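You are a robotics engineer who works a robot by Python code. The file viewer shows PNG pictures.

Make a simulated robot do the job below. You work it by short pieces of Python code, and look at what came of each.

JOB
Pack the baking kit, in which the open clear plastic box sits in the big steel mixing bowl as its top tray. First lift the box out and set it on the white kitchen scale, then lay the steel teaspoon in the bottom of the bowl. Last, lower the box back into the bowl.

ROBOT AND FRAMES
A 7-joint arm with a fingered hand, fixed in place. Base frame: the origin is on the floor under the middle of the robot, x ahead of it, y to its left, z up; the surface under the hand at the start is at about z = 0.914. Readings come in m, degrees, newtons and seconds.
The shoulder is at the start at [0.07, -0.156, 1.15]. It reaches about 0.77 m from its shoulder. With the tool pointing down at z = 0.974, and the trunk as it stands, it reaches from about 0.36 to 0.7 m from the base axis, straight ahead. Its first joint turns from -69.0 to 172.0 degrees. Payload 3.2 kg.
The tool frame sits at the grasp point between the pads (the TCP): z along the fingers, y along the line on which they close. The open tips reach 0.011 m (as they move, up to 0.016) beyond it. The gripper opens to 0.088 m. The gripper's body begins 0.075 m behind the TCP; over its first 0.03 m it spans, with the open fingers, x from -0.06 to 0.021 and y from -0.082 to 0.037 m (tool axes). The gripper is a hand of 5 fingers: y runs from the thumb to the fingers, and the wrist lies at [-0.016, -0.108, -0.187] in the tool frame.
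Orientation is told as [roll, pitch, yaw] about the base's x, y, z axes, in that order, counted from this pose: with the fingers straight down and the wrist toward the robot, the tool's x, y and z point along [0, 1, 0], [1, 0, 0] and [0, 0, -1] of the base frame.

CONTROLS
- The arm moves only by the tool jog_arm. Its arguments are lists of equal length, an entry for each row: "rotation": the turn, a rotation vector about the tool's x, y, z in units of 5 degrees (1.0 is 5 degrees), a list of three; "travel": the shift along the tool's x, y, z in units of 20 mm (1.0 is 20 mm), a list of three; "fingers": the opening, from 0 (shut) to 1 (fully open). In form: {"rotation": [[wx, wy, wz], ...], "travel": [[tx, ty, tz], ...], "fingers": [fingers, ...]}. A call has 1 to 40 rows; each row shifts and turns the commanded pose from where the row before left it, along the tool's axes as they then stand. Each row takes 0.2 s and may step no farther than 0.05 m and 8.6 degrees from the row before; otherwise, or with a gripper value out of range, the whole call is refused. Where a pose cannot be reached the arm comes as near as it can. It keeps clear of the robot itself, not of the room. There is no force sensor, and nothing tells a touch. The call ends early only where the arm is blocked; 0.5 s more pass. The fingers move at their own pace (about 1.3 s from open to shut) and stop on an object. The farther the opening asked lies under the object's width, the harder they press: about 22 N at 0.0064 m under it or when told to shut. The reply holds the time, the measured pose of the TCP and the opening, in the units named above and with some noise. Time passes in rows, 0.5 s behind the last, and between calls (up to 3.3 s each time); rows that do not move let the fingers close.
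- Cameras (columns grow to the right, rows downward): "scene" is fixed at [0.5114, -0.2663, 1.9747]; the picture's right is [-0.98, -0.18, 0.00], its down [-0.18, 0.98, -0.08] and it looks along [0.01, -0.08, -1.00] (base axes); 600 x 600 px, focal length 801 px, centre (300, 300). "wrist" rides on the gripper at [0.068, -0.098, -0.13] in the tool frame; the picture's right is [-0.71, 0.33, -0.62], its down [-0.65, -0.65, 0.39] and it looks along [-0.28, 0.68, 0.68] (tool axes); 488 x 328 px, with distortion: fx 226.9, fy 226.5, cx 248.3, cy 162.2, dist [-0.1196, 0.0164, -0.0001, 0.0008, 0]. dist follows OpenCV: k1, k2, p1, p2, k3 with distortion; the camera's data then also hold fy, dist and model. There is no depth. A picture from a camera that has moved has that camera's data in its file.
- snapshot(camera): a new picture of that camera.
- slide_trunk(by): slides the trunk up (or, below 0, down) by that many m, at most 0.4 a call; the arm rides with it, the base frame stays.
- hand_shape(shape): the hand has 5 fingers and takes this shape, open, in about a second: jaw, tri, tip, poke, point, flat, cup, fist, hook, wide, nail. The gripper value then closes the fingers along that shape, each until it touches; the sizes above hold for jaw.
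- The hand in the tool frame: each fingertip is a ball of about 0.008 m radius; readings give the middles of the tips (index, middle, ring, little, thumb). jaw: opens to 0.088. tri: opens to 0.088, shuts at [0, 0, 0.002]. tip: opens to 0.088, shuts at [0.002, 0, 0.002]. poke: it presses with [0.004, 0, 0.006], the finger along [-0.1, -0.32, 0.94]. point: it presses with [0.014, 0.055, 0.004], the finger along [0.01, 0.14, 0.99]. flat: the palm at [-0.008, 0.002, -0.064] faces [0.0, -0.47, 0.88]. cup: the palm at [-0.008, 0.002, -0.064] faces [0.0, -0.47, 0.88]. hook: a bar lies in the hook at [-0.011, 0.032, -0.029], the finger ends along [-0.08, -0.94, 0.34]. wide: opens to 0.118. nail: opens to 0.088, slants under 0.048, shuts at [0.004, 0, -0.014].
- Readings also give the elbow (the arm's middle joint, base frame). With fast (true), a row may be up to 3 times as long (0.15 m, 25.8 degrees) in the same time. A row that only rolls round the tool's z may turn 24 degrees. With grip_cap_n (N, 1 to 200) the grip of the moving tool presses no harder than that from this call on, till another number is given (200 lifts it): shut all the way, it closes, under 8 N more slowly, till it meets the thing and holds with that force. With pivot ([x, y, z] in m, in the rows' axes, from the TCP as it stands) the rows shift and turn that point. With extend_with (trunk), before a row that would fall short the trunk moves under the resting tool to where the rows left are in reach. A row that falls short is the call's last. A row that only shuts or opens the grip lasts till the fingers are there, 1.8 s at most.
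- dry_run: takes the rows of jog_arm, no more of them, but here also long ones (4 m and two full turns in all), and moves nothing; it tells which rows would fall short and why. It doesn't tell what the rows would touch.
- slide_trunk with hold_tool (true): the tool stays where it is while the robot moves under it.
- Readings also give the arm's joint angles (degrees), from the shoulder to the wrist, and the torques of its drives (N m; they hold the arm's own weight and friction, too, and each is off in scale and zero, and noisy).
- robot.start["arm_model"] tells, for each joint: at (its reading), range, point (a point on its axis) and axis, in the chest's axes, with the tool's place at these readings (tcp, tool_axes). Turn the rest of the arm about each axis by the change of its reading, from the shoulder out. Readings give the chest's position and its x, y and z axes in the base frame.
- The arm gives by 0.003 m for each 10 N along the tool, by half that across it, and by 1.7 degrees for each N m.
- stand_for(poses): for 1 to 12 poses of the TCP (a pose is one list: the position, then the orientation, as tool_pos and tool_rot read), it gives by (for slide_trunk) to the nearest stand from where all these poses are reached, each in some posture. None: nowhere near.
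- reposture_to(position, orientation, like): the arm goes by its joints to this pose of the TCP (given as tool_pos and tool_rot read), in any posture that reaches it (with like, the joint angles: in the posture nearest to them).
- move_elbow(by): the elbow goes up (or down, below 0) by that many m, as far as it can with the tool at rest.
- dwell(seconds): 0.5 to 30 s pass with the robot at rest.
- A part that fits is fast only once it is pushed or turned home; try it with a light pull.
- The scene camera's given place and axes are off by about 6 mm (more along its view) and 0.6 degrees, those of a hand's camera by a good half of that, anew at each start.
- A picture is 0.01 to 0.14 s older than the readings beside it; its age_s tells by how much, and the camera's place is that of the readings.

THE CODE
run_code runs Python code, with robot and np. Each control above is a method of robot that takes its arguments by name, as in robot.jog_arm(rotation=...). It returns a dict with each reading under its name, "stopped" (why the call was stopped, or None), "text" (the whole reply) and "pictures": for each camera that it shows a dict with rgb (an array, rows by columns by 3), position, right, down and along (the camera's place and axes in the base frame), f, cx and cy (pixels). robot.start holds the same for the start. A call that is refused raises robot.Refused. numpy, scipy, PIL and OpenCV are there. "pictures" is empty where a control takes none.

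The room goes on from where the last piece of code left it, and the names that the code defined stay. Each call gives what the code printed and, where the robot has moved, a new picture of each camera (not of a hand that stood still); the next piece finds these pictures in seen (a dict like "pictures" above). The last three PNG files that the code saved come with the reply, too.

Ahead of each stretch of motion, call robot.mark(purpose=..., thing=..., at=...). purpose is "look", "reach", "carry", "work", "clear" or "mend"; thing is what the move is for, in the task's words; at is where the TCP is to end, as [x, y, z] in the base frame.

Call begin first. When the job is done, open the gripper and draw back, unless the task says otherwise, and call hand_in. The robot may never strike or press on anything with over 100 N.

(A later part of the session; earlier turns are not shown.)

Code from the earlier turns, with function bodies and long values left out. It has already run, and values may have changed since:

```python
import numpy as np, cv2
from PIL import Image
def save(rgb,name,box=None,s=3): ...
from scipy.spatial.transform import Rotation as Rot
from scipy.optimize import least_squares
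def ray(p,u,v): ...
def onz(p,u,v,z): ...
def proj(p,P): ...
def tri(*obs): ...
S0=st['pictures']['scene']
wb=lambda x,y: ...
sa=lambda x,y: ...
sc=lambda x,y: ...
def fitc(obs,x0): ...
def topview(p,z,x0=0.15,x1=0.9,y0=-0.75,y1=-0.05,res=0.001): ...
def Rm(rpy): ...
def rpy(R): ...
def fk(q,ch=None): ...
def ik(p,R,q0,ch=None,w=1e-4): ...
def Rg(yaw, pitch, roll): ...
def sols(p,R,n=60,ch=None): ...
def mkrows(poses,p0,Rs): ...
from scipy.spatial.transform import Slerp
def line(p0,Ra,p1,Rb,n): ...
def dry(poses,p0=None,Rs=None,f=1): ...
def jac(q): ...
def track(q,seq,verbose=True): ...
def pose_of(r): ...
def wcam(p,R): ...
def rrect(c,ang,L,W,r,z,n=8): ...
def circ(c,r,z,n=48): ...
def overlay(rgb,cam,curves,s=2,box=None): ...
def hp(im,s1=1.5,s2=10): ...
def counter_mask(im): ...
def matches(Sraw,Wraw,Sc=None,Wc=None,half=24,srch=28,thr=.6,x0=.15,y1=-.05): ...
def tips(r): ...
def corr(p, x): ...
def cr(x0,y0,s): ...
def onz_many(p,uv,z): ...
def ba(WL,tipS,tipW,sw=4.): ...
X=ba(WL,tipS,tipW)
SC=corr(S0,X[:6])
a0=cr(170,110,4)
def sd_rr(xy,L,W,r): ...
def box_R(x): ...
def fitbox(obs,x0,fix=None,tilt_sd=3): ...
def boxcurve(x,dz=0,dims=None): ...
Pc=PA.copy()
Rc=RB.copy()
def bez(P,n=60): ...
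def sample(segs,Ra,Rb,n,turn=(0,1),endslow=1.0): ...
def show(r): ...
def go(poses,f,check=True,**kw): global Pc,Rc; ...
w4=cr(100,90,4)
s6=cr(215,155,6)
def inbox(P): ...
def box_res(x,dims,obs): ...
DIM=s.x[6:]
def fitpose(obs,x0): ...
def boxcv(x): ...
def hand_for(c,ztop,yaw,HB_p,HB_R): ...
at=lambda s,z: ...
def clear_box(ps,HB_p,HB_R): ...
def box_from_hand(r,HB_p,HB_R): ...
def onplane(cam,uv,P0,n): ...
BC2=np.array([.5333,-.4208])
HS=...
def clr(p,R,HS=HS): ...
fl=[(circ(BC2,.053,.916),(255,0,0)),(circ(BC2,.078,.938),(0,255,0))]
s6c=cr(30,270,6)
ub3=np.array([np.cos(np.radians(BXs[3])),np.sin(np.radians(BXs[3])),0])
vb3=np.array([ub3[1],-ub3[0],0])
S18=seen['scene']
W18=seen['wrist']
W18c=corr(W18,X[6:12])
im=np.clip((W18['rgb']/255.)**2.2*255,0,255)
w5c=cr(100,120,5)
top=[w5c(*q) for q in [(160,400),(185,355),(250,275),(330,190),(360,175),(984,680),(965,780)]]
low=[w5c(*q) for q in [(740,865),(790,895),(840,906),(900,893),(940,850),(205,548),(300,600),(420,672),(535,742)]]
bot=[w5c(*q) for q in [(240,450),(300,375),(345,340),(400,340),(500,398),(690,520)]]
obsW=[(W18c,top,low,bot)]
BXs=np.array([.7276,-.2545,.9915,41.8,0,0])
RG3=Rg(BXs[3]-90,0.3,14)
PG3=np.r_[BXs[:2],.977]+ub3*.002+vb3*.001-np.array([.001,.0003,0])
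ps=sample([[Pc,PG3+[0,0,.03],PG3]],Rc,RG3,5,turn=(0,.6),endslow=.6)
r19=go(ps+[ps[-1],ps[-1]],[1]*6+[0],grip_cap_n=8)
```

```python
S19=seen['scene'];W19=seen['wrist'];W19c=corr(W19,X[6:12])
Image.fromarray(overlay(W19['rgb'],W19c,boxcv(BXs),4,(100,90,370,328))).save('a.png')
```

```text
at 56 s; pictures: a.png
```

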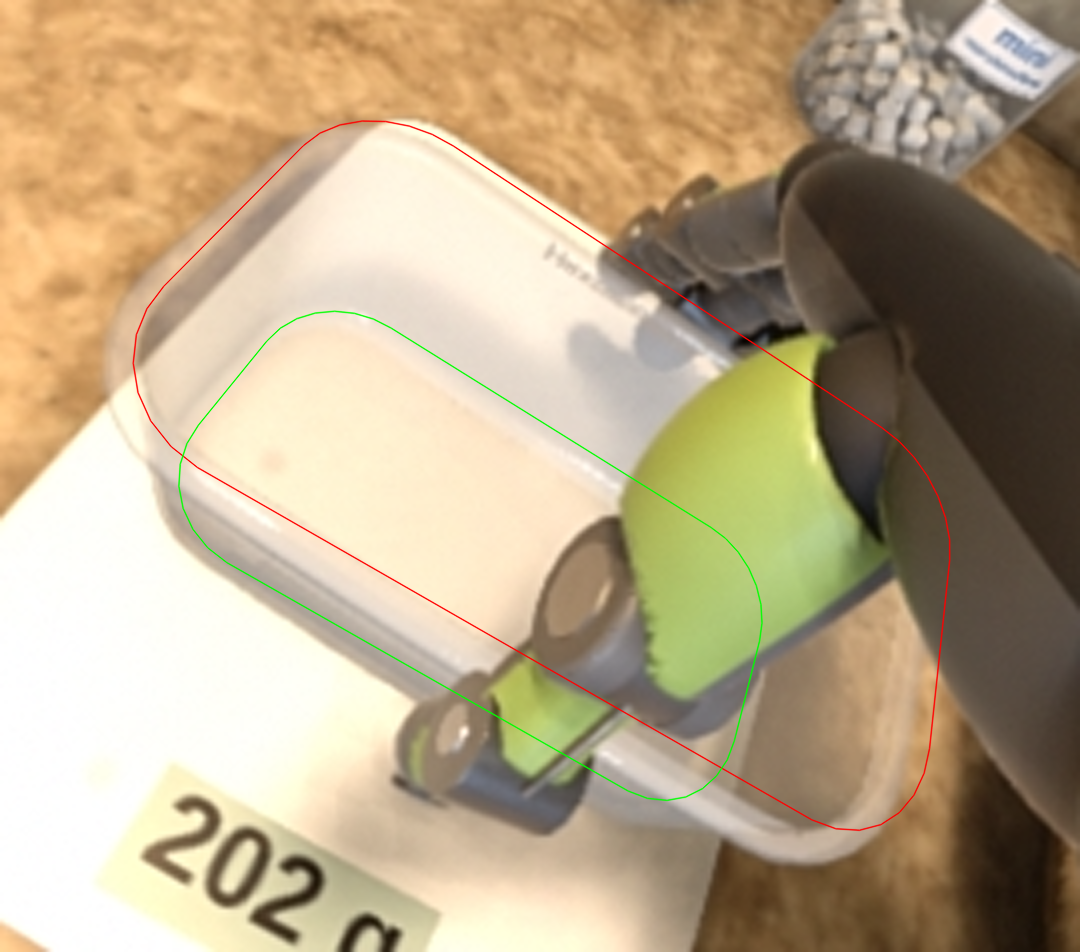

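```python
robot.mark(purpose='carry',thing='clear plastic box',at=[*BC2,.985])
p0=Pc.copy()
r20=go([(p0+[0,0,dz],Rc) for dz in (.004,.010,.017,.023)],0.0)
```

```text
rows 4 max step 0.007 max turn 0.0
{'t': 57.4, 'stopped': None, 'tool_pos': [0.729, -0.2545, 0.9998], 'tool_rot': [13.9, -0.3, -48.0], 'gripper_width': 0.089, 'fingertips': [[0.0097, 0.0492, -0.0015], [-0.0101, 0.0396, 0.0026], [-0.0273, 0.0525, -0.0019], [-0.0451, 0.0459, -0.0192], [0.0012, -0.0549, 0.0]], 'joint angles': [97.8, 24.1, 75.0, 34.0, -104.1, -59.9, 69.4], 'joint torques': [17.17, -0.98, 3.94, -1.29, -0.49, 0.63, -0.01], 'elbow': [0.3076, -0.2321, 1.1724], 'chest position': [0.0013, -0.0005, 1.1501]}
err [ 0.0003 -0.0003 -0.0002] [-0.0735  0.0687  0.2721]
at 57 s; pictures: scene, wrist
```

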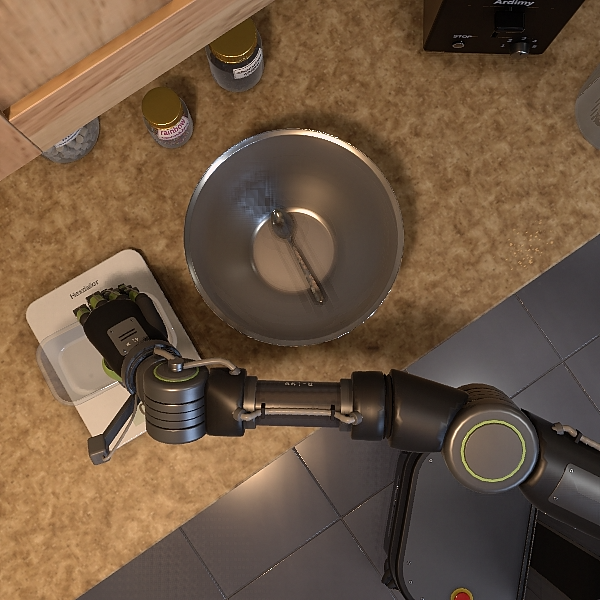

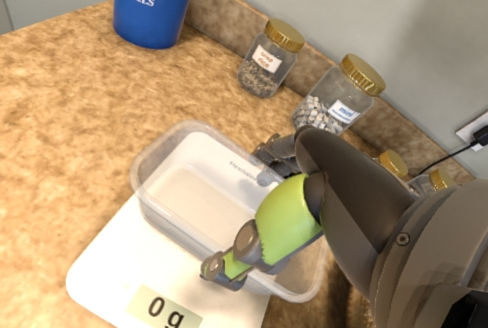

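```python
S20=seen['scene'];W20=seen['wrist'];W20c=corr(W20,X[6:12])
save(W20['rgb'],'a.png',(100,90,370,328),4)
save(S20['rgb'],'b.png',(30,270,200,420),6)
```

```text
at 57 s; pictures: a.png, b.png
```

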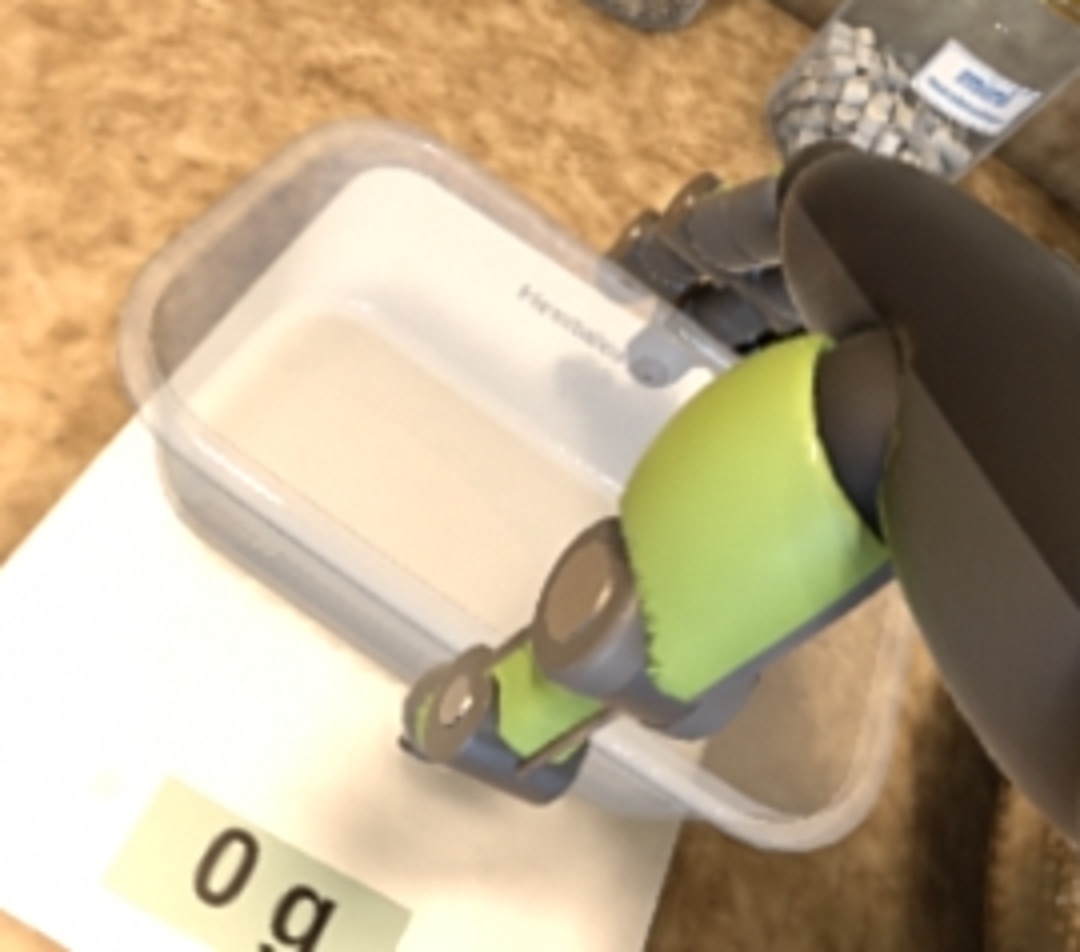

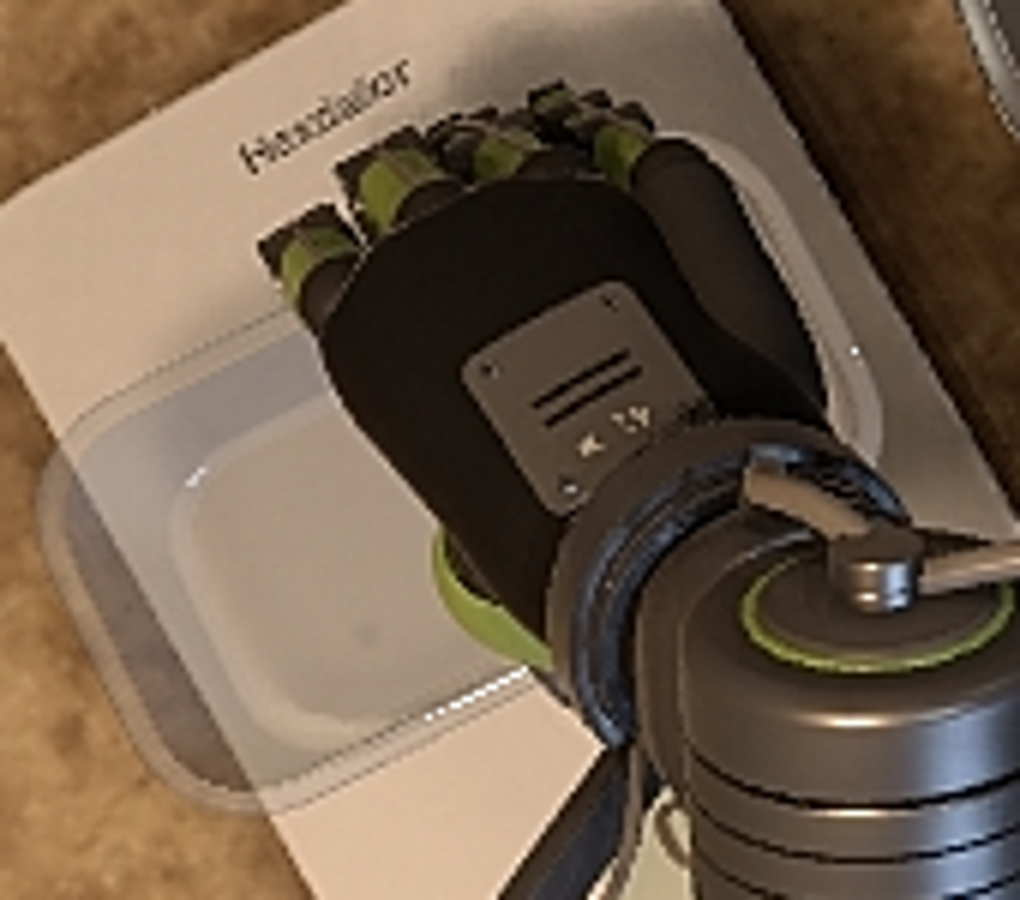

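```python
ow=(W20c,[w4(*q) for q in [(117,340),(135,280),(200,213),(300,135),(360,117),(420,135),(500,188),(590,252),(730,348),(908,630),(893,740)]],
    [w4(*q) for q in [(130,400),(170,462),(250,522),(340,585),(430,645),(590,748),(700,820),(790,851),(850,828)]],
    [w4(*q) for q in [(205,400),(280,318),(340,298),(400,335),(500,405),(615,488),(175,505),(220,552),(320,622),(400,678),(600,808),(660,822)]])
os_=(SC,[s6c(*q) for q in [(35,510),(60,440),(130,388),(285,308),(55,580),(110,685),(165,778),(240,815),(330,790),(530,690),(740,155),(820,270),(880,400)]],[],[])
BW=fitpose([ow],[.729,-.254,1.014,42,0,0]);BJ=fitpose([ow,os_],[.729,-.254,1.014,42,0,0])
p20,R20=pose_of(r20)
for B in (BW,BJ):
    print(R20.T@(B[:3]-p20))
    for t in tips(r20): print('  ',box_R(B).T@(t-B[:3]))
Image.fromarray(overlay(W20['rgb'],W20c,boxcv(BW),4,(100,90,370,328))).save('a.png')
Image.fromarray(overlay(S20['rgb'],SC,boxcv(BW),6,(30,270,200,420))).save('b.png')
# bowl centre now
for n,q in dict(l=(56,510),t=(490,72),r=(935,520),b=(500,944)).items(): print(n,onz(SC,*a0(*q),1.0383))
```

```text
pose [ 0.7291 -0.2506  1.011  37.6832 -1.0588  0.5259] rms 1.18
pose [ 0.7283 -0.2516  1.0105 37.9275 -0.9302 -0.6616] rms 1.35
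[ 0.0053 -0.0028 -0.0102]
   [ 0.0103 -0.0513 -0.008 ]
   [-0.0085 -0.043  -0.0168]
   [-0.0252 -0.0572 -0.0169]
   [-0.0472 -0.0524 -0.0046]
   [-0.0053  0.0519 -0.0103]
[ 0.004  -0.0025 -0.0101]
   [ 0.0112 -0.051  -0.0076]
   [-0.0078 -0.0426 -0.0161]
   [-0.0246 -0.0567 -0.0158]
   [-0.0463 -0.0518 -0.003 ]
   [-0.0041  0.0523 -0.0098]
l [ 0.6596 -0.3955  1.0383]
t [ 0.5584 -0.5474  1.0383]
r [ 0.4062 -0.439   1.0383]
b [ 0.5093 -0.2942  1.0383]
at 57 s; pictures: a.png, b.png
```

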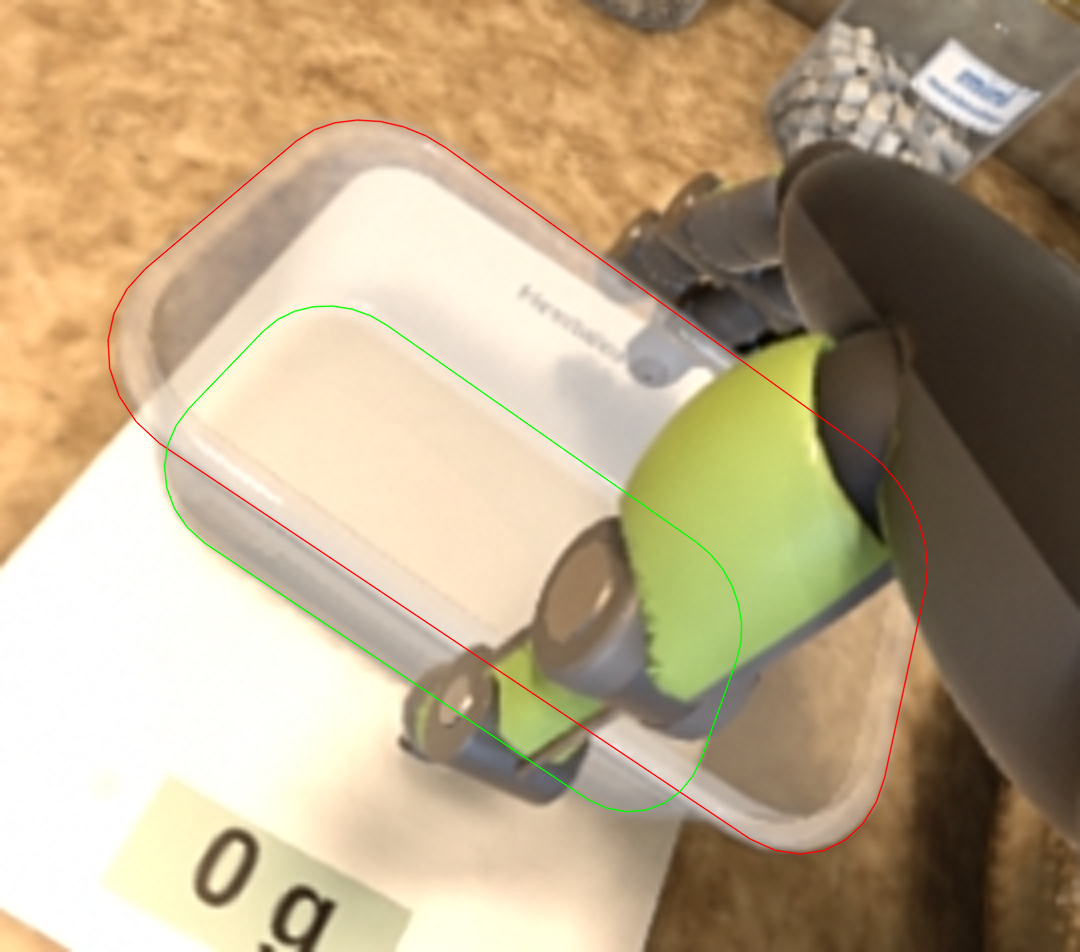

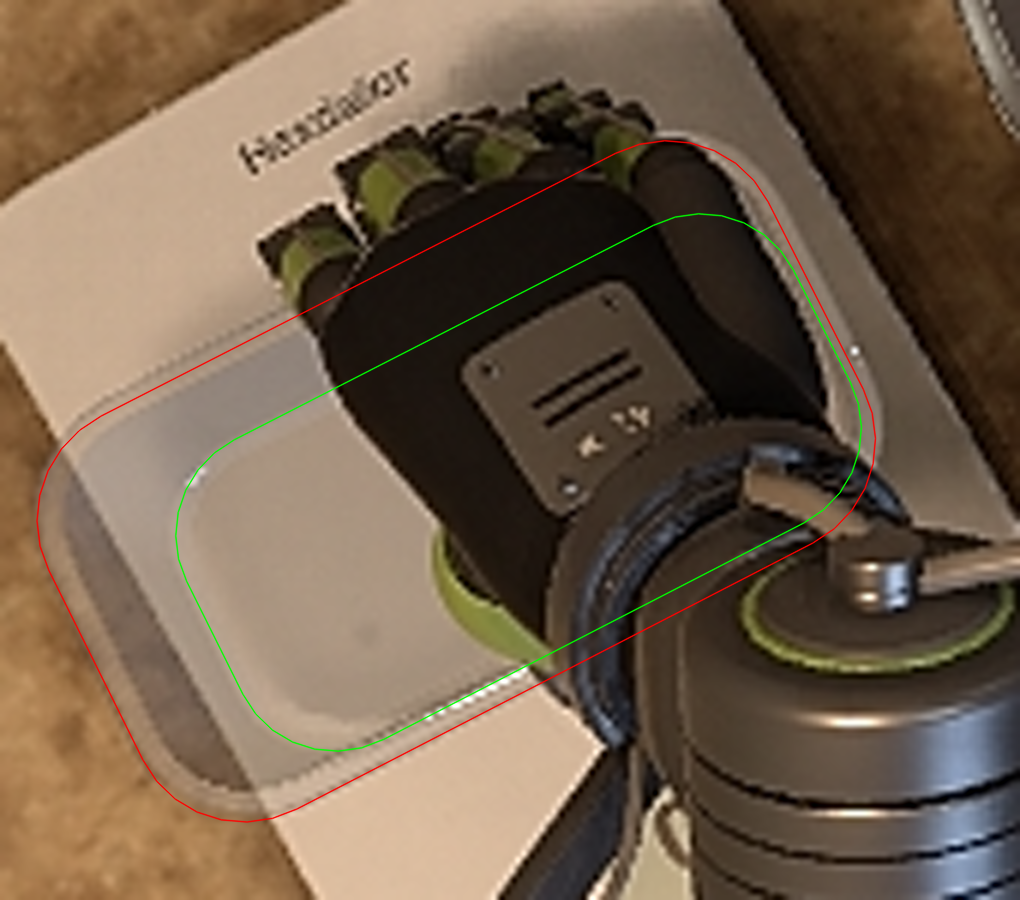

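```python
Bm=(BW+BJ)/2
HB_p=R20.T@(Bm[:3]-p20);HB_R=R20.T@box_R(Bm)
PF,RF=hand_for([.5333,-.421],.998,42,HB_p,HB_R);print(PF,rpy(RF))
a=Pc.copy();hv=PF+[0,0,.022];d=(hv-a)*[1,1,0];L=np.linalg.norm(d);d/=L;H=1.115
ps=sample([[a,at(0.003,H),at(.07,H)],[at(.07,H),at(L-.06,H)],[at(L-.06,H),at(L,H),at(L,1.04)],[at(L,1.04),hv]],Rc,RF,20,turn=(.1,.7),endslow=.65)
cb=clear_box(ps,HB_p,HB_R);print(cb)
robot.mark(purpose='carry',thing='clear plastic box',at=PF.tolist())
if cb.min()>.015: r21=go(ps,0.0)
```

```text
[ 0.5337 -0.4243  0.987 ] [ 13.9051   0.6968 -43.8047]
[0.1   0.09  0.076 0.06  0.044 0.031 0.027 0.028 0.035 0.029 0.031 0.028
 0.03  0.039 0.049 0.061 0.072 0.082 0.089 0.092]
rows 20 max step 0.03 max turn 0.8
{'t': 61.8, 'stopped': None, 'tool_pos': [0.5336, -0.4256, 1.0097], 'tool_rot': [13.8, 1.0, -44.0], 'gripper_width': 0.087, 'fingertips': [[0.0097, 0.0492, -0.0015], [-0.0115, 0.0386, 0.0044], [-0.0267, 0.0521, -0.0017], [-0.0456, 0.0488, -0.0204], [0.0002, -0.056, 0.0002]], 'joint angles': [115.3, 86.1, 70.2, 93.3, -110.2, -63.5, 60.0], 'joint torques': [8.5, -4.84, 7.98, 0.51, -0.49, 0.8, 0.06], 'elbow': [0.1125, -0.4008, 1.1592], 'chest position': [0.0018, -0.0031, 1.1504]}
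err [-0.0001 -0.0013  0.0007] [ 0.1345  0.2913 -0.1937]
at 62 s; pictures: scene, wrist
```

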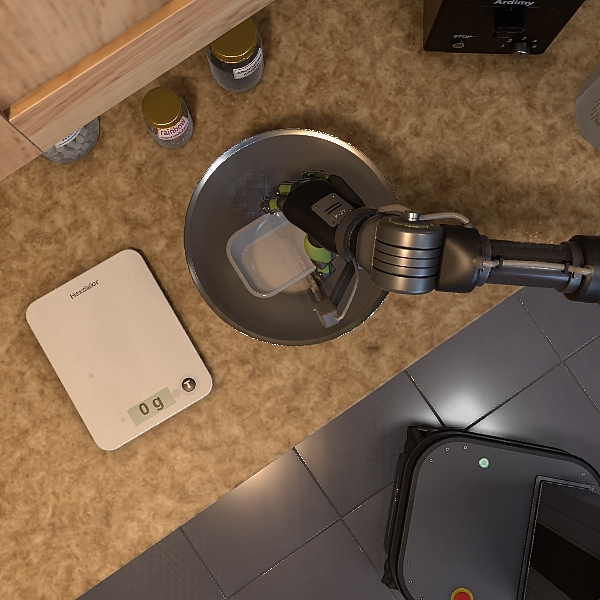

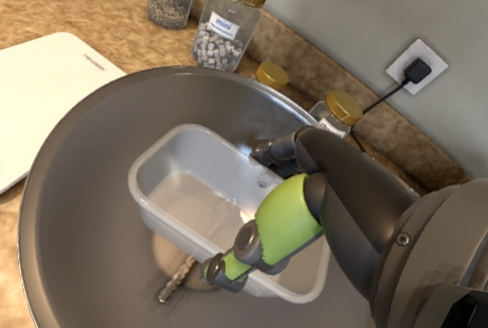

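```python
S21=seen['scene'];W21=seen['wrist'];W21c=corr(W21,X[6:12])
B21=box_from_hand(r21,HB_p,HB_R);print(B21)
rim=[(circ([.5333,-.421],.1288,1.0383,90),(0,255,255)),(circ([.5333,-.421],.054,.916,90),(255,255,0))]
Image.fromarray(overlay(W21['rgb'],W21c,boxcv(B21)+rim,4,(100,90,370,328))).save('a.png')
Image.fromarray(overlay(S21['rgb'],SC,boxcv(B21)+rim,4,(170,110,420,360))).save('b.png')
```

```text
[ 0.5332 -0.4224  1.0207 41.8066  0.2947  0.127 ]
at 62 s; pictures: a.png, b.png
```

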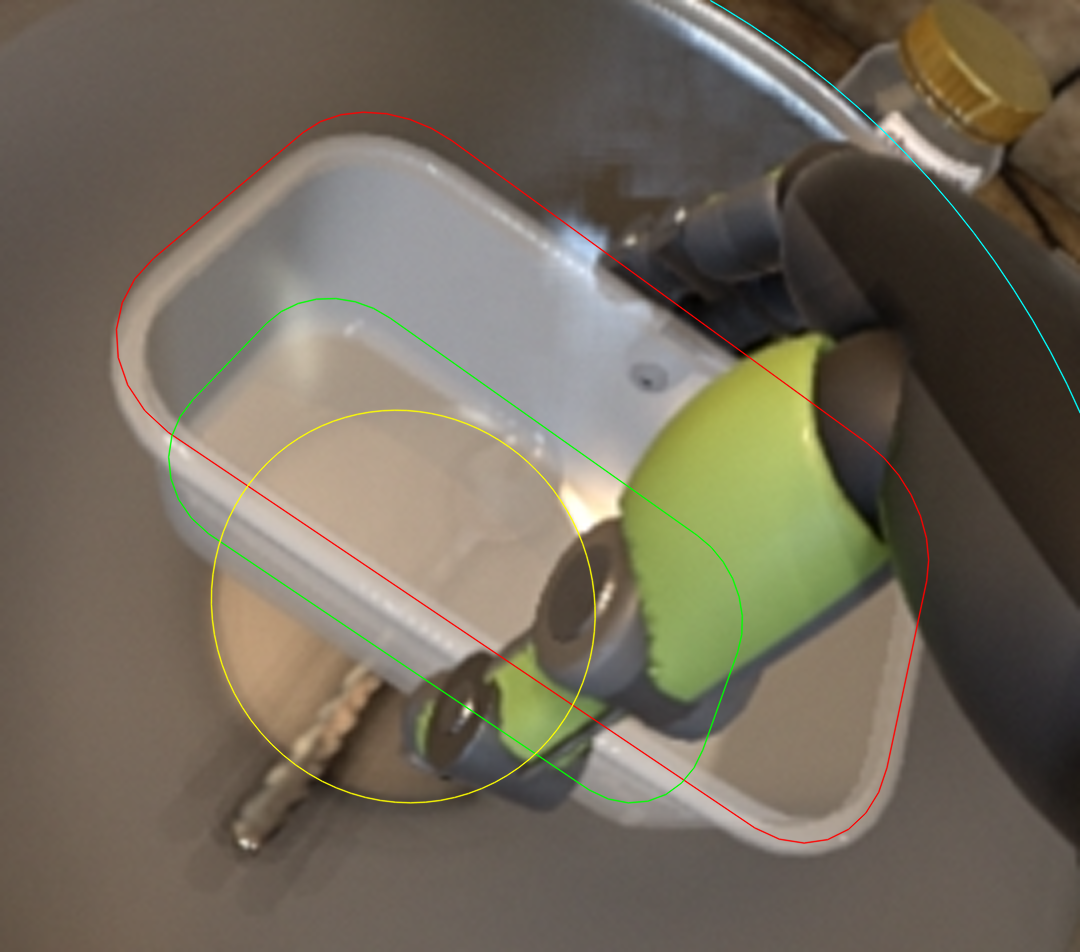

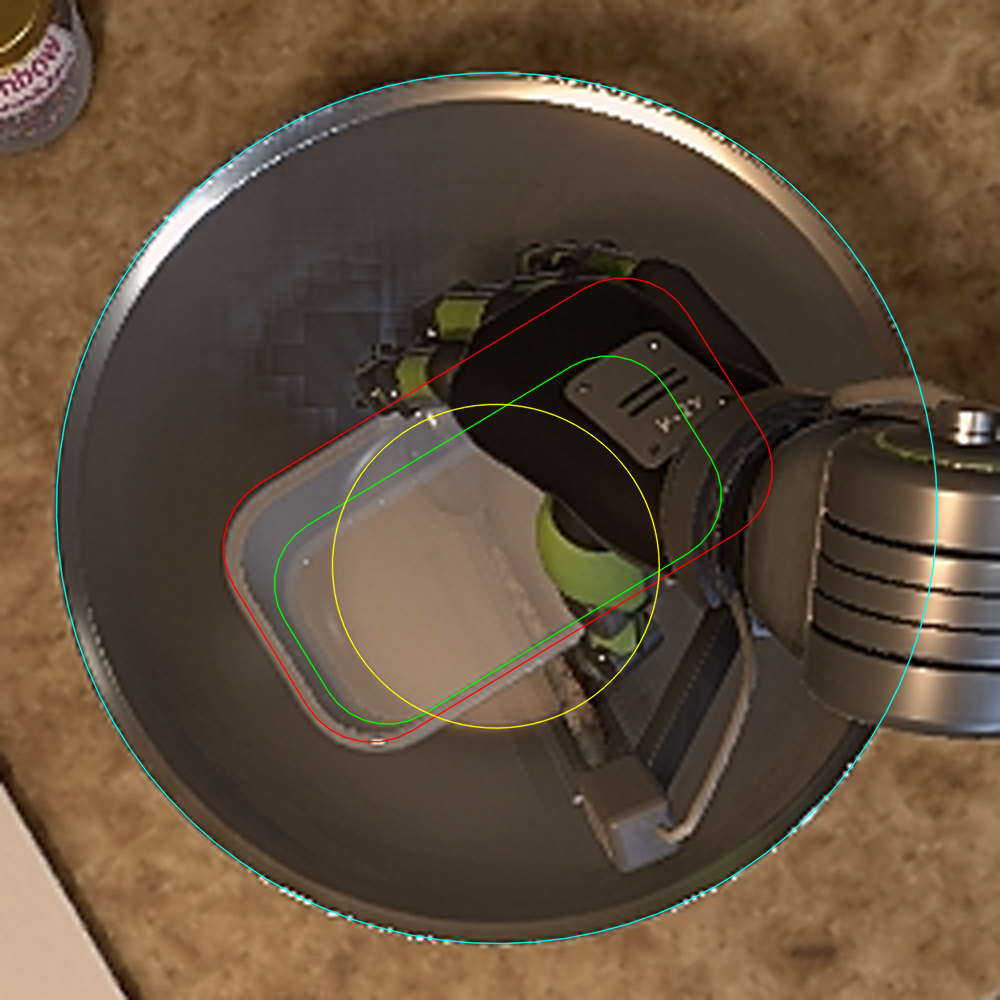

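```python
ow=(W21c,[w4(*q) for q in [(110,355),(130,290),(200,224),(300,148),(355,134),(420,150),(500,203),(590,265),(730,362),(921,640),(905,750)]],
    [w4(*q) for q in [(122,415),(165,465),(250,525),(340,588),(430,650),(590,755),(700,818),(795,856),(860,835)]],
    [w4(*q) for q in [(200,425),(280,342),(345,322),(400,350),(500,420),(170,525),(215,567),(320,636),(400,688),(600,814),(660,829)]])
os_=(SC,[a0(*q) for q in [(225,560),(245,512),(300,472),(365,432),(240,612),(280,672),(325,732),(375,752),(430,735),(520,680),(580,640)]],[],[])
B21=fitpose([ow,os_],B21);fitpose([ow],B21)
p21,R21=pose_of(r21)
HB_p=R21.T@(B21[:3]-p21);HB_R=R21.T@box_R(B21)
Image.fromarray(overlay(W21['rgb'],W21c,boxcv(B21)+rim,4,(100,90,370,328))).save('a.png')
Image.fromarray(overlay(S21['rgb'],SC,boxcv(B21)+rim,6,(215,165,375,325))).save('b.png')
print(hand_for([.5330,-.4206],.998,42,HB_p,HB_R)[0],p21)
```

```text
pose [ 0.5318 -0.4197  1.0202 41.3541  1.8804  3.5561] rms 0.98
pose [ 0.5313 -0.4205  1.0199 41.4434  2.1613  2.74  ] rms 0.73
[ 0.5355 -0.4263  0.9875] [ 0.5336 -0.4256  1.0097]
at 62 s; pictures: a.png, b.png
```

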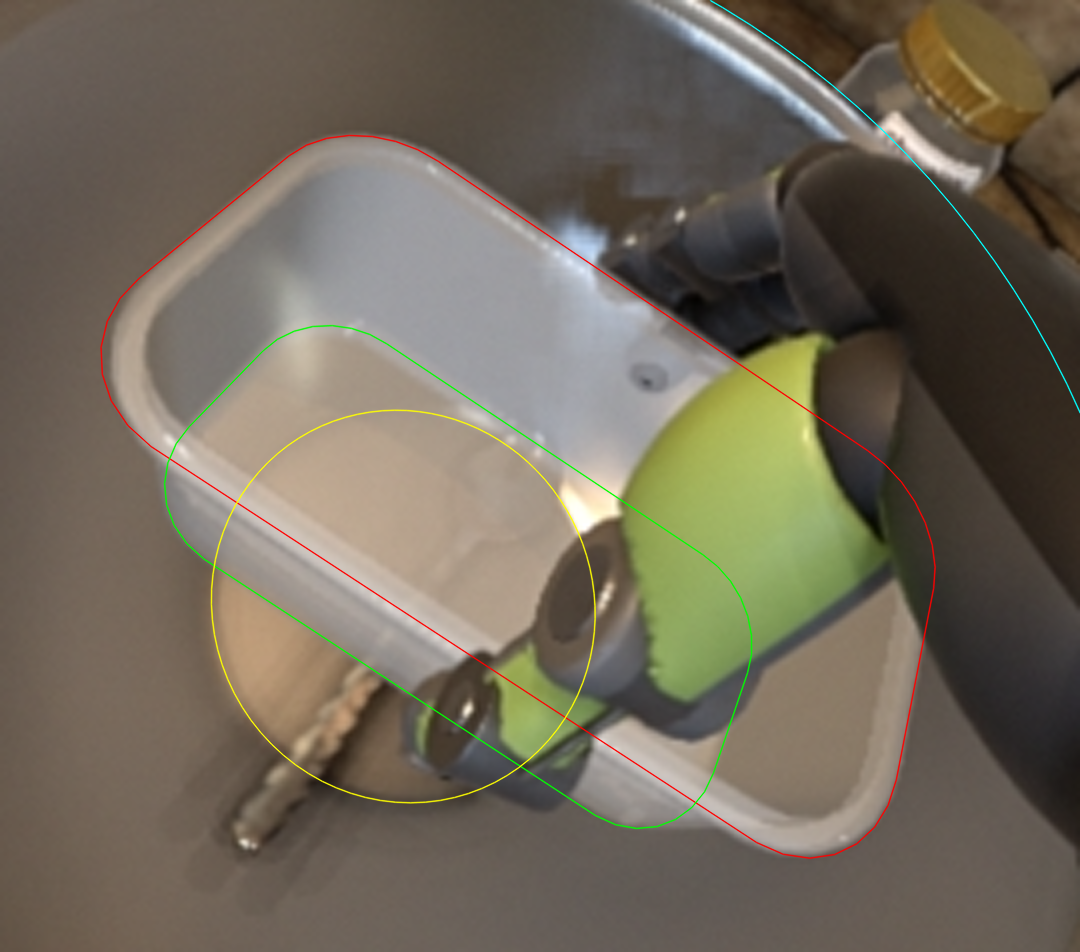

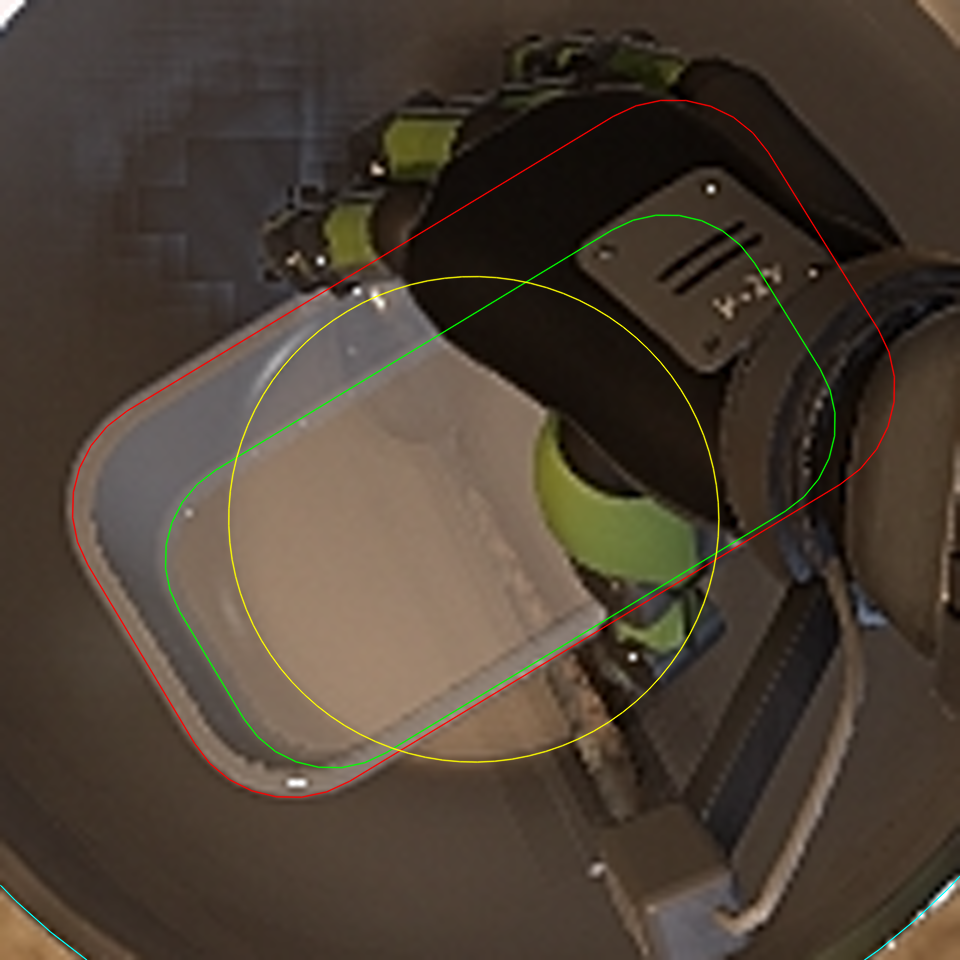

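```python
Bm=B21.copy();Bm[4:6]=[2.0,3.0]
HB_R=R21.T@box_R(Bm)
PF,RF=hand_for([.5330,-.4208],.998,41.5,HB_p,HB_R)
PF=PF-np.array([0,-.001,.0005])
s_=Slerp([0,1],Rot.from_matrix([Rc,RF]));p0=Pc.copy()
ps=[(np.r_[p0[:2]+(PF-p0)[:2]*k,p0[2]+(PF-p0)[2]*m],s_(k).as_matrix()) for k,m in ((.4,.2),(.8,.45),(1,.68),(1,.84),(1,.94),(1,1))]
r22=go(ps,0.0)
```

```text
rows 6 max step 0.006 max turn 1.3
{'t': 63.2, 'stopped': None, 'tool_pos': [0.5354, -0.4271, 0.9863], 'tool_rot': [16.6, -0.9, -43.9], 'gripper_width': 0.087, 'fingertips': [[0.0097, 0.0492, -0.0015], [-0.0115, 0.0386, 0.0044], [-0.0267, 0.0521, -0.0017], [-0.0456, 0.0488, -0.0204], [0.0002, -0.056, 0.0002]], 'joint angles': [113.3, 88.5, 67.9, 95.1, -112.5, -56.5, 62.7], 'joint torques': [8.32, -4.33, 8.17, 0.33, -0.51, 0.75, 0.05], 'elbow': [0.1032, -0.4032, 1.155], 'chest position': [0.0017, -0.003, 1.1504]}
err [-0.     -0.0015 -0.0008] [ 0.2145  0.262  -0.0929]
at 63 s; pictures: scene, wrist
```

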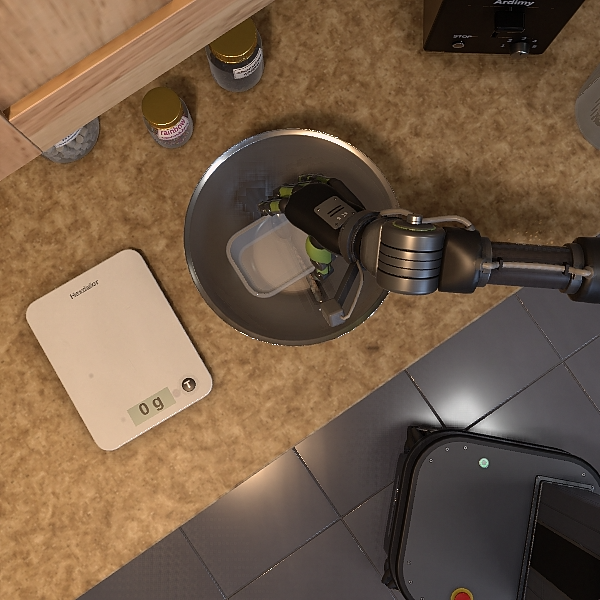

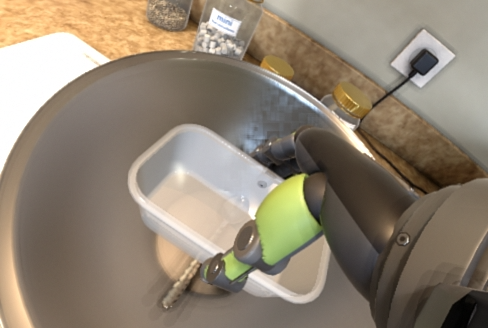

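```python
S22=seen['scene'];W22=seen['wrist'];W22c=corr(W22,X[6:12])
B22=box_from_hand(r22,HB_p,HB_R);print(B22)
Image.fromarray(overlay(W22['rgb'],W22c,boxcv(B22)+rim,4,(100,90,370,328))).save('a.png')
Image.fromarray(overlay(S22['rgb'],SC,boxcv(B22)+rim,4,(170,110,420,360))).save('b.png')
```

```text
[ 0.533  -0.4213  0.9968 41.4072  0.3342  0.0543]
at 63 s; pictures: a.png, b.png
```

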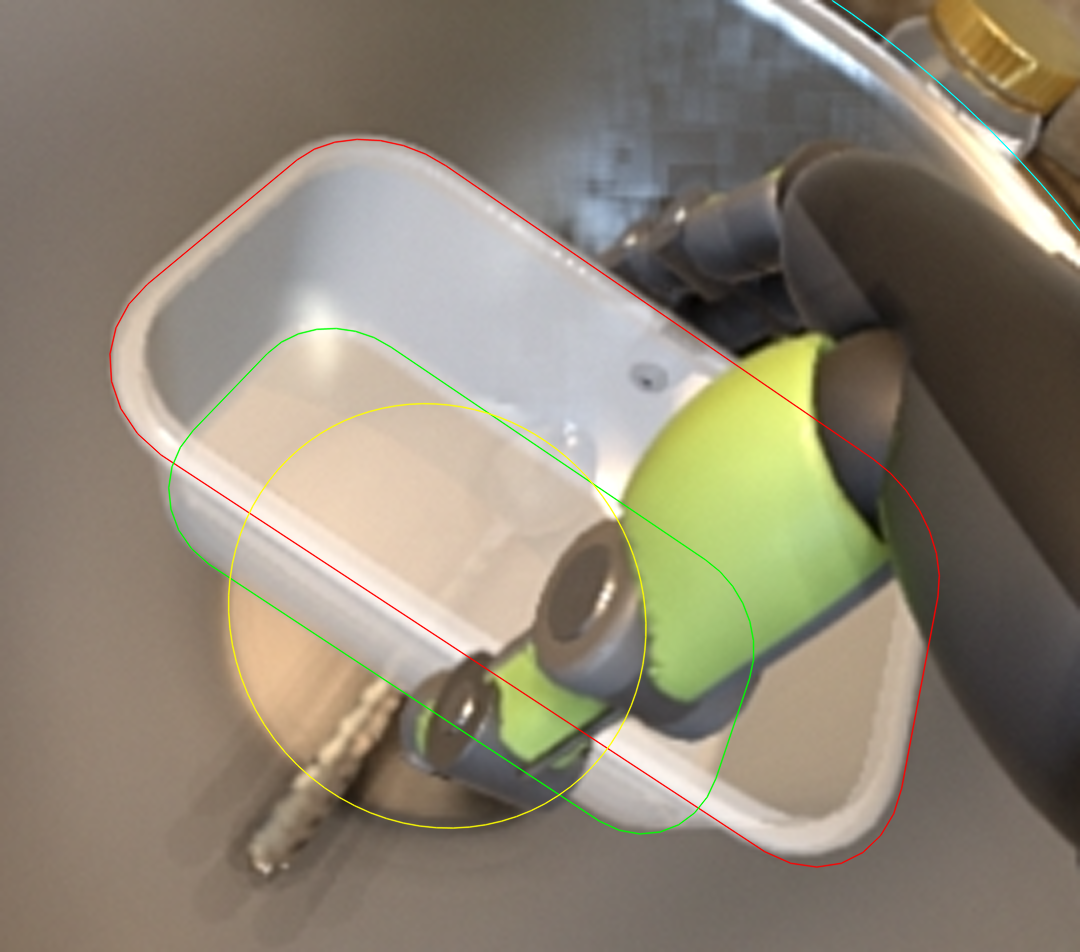

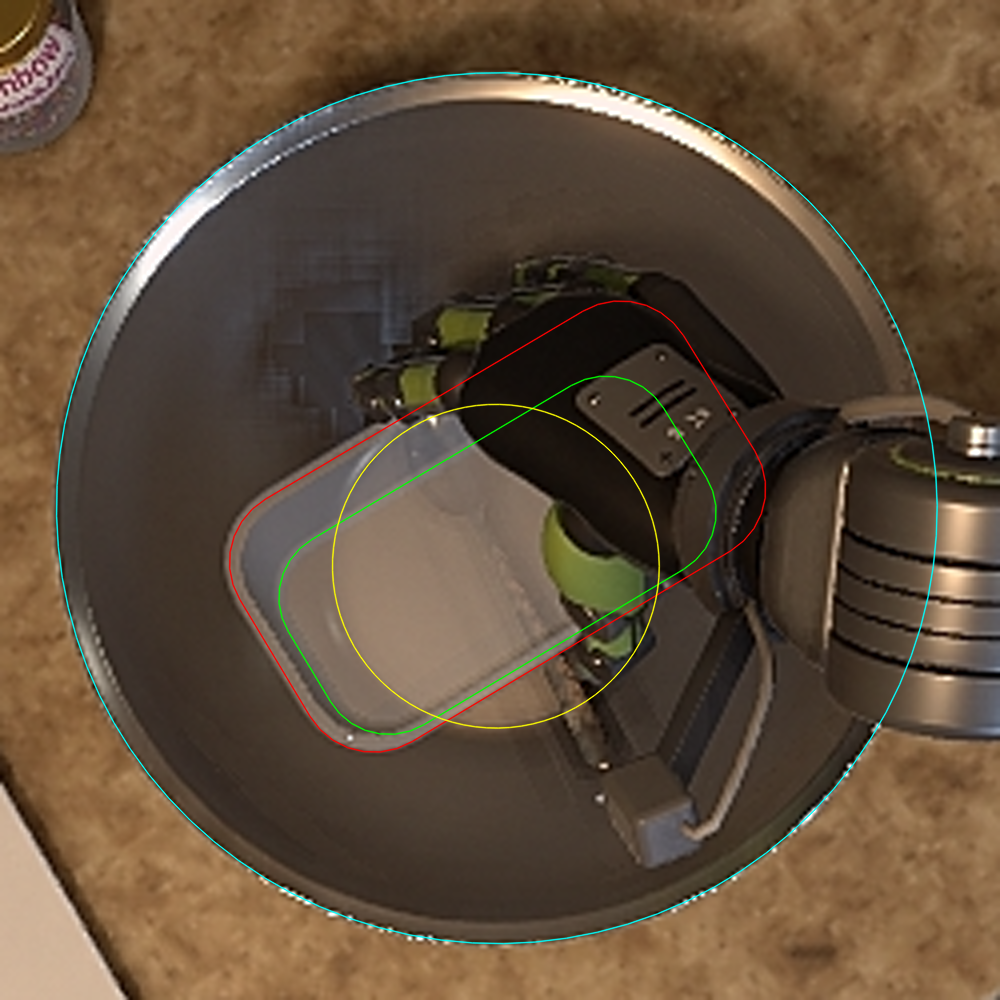

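```python
p1=Pc-[0,0,.0012]
go([(p1,Rc)],0.0,check=False)
PE=np.array([.37,-.37,1.16])
robot.mark(purpose='clear',thing='clear plastic box',at=PE.tolist())
r23=go([(p1,Rc)],1.0,check=False)
```

```text
rows 1 max step 0.001 max turn 0.0
{'t': 63.7, 'stopped': None, 'tool_pos': [0.5353, -0.427, 0.9861], 'tool_rot': [16.7, -0.9, -43.9], 'gripper_width': 0.087, 'fingertips': [[0.0097, 0.0492, -0.0015], [-0.0095, 0.0387, 0.0044], [-0.0267, 0.0521, -0.0017], [-0.0456, 0.0488, -0.0204], [0.0002, -0.056, 0.0002]], 'joint angles': [113.3, 88.6, 67.9, 95.2, -112.6, -56.4, 62.8], 'joint torques': [7.46, -3.15, 7.31, 0.53, -0.48, 0.54, -0.01], 'elbow': [0.1032, -0.4032, 1.155], 'chest position': [0.0017, -0.0029, 1.1505]}
err [-0.0001 -0.0014  0.0002] [ 0.2866  0.1927 -0.091 ]
rows 1 max step 0.0 max turn 0.0
{'t': 65.2, 'stopped': None, 'tool_pos': [0.5363, -0.4267, 0.9852], 'tool_rot': [16.6, -0.9, -43.9], 'gripper_width': 0.118, 'fingertips': [[0.0092, 0.0636, -0.011], [-0.0096, 0.0665, -0.0058], [-0.0282, 0.0662, -0.0112], [-0.048, 0.0588, -0.0297], [-0.0005, -0.0679, -0.0041]], 'joint angles': [113.2, 88.5, 67.8, 95.1, -112.6, -56.3, 62.9], 'joint torques': [8.57, -3.68, 7.99, 0.49, -0.41, 0.7, -0.01], 'elbow': [0.1032, -0.4032, 1.155], 'chest position': [0.0015, -0.003, 1.1504]}
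err [ 0.0009 -0.0011 -0.0007] [ 0.2145  0.262  -0.0929]
at 65 s; pictures: scene, wrist
```

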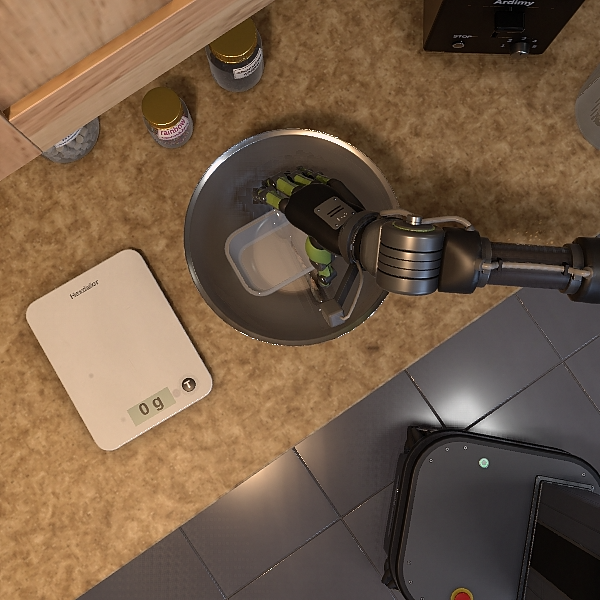

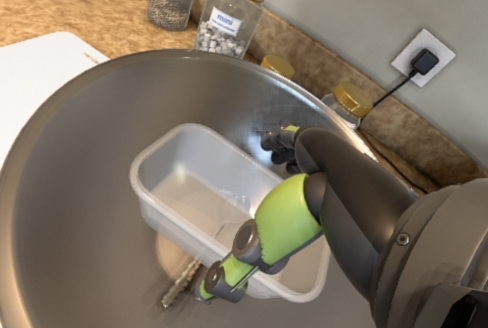

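```python
a=Pc.copy();PE=np.array([.36,-.38,1.15])
ps=sample([[a,a+[0,0,.04]],[a+[0,0,.04],np.r_[a[:2],1.15],PE]],Rc,Rc,12)
OPW=[((.009,.064,-.011),.009,'i'),((-.01,.067,-.006),.009,'m'),((-.028,.066,-.011),.009,'r'),((-.048,.059,-.03),.009,'l'),((0,-.068,-.004),.009,'t')]
print([min(clr(p,R,HS+OPW).values()) for p,R in ps])
robot.mark(purpose='clear',thing='clear plastic box',at=PE.tolist())
r24=go(ps,1.0)
```

```text
[0.018, 0.025, 0.03, 0.048, 0.064, 0.075, 0.089, 0.103, 0.106, 0.106, 0.107, 0.107]
rows 12 max step 0.034 max turn 0.0
{'t': 68.7, 'stopped': None, 'tool_pos': [0.3608, -0.381, 1.1495], 'tool_rot': [16.7, -0.9, -43.9], 'gripper_width': 0.118, 'fingertips': [[0.0087, 0.0653, -0.0107], [-0.0096, 0.0665, -0.0058], [-0.0282, 0.0662, -0.0112], [-0.0493, 0.0595, -0.0296], [-0.0005, -0.0679, -0.0041]], 'joint angles': [130.5, 110.3, 95.6, 124.4, -101.3, -100.0, 56.1], 'joint torques': [2.86, -6.2, 5.27, -0.21, -0.46, 0.83, 0.04], 'elbow': [0.0231, -0.3987, 1.1089], 'chest position': [-0.0005, -0.003, 1.1461]}
err [ 0.0008 -0.001  -0.0005] [ 0.2866  0.1927 -0.091 ]
at 69 s; pictures: scene, wrist
```

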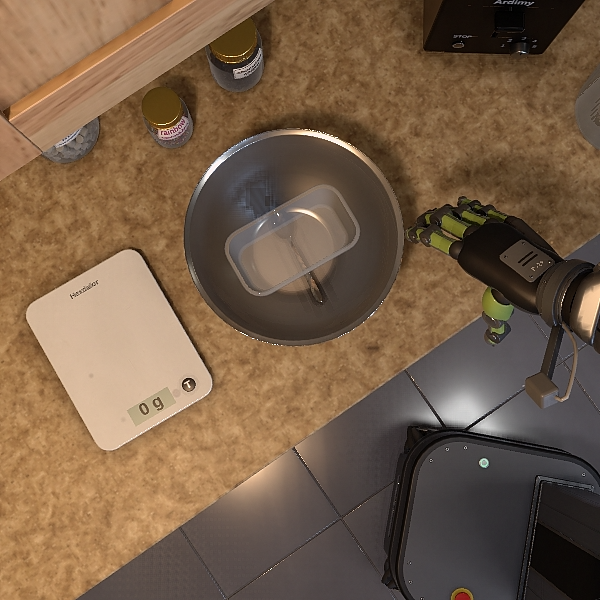

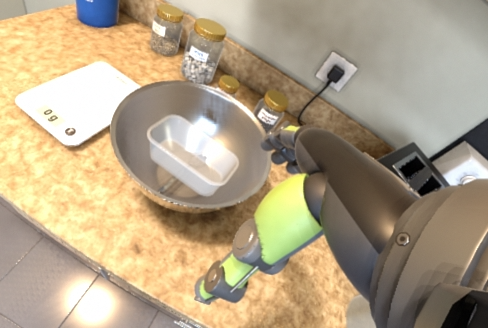

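```python
S24=seen['scene'];W24=seen['wrist'];W24c=corr(W24,X[6:12])
save(S24['rgb'],'a.png',(170,110,420,360),4)
save(W24['rgb'],'b.png',(70,70,290,270),5)
dif=np.abs(S24['rgb'].astype(int)-S0['rgb'].astype(int)).sum(2).clip(0,255).astype(np.uint8);Image.fromarray(dif).save('c.png')
```

```text
at 69 s; pictures: a.png, b.png, c.png
```

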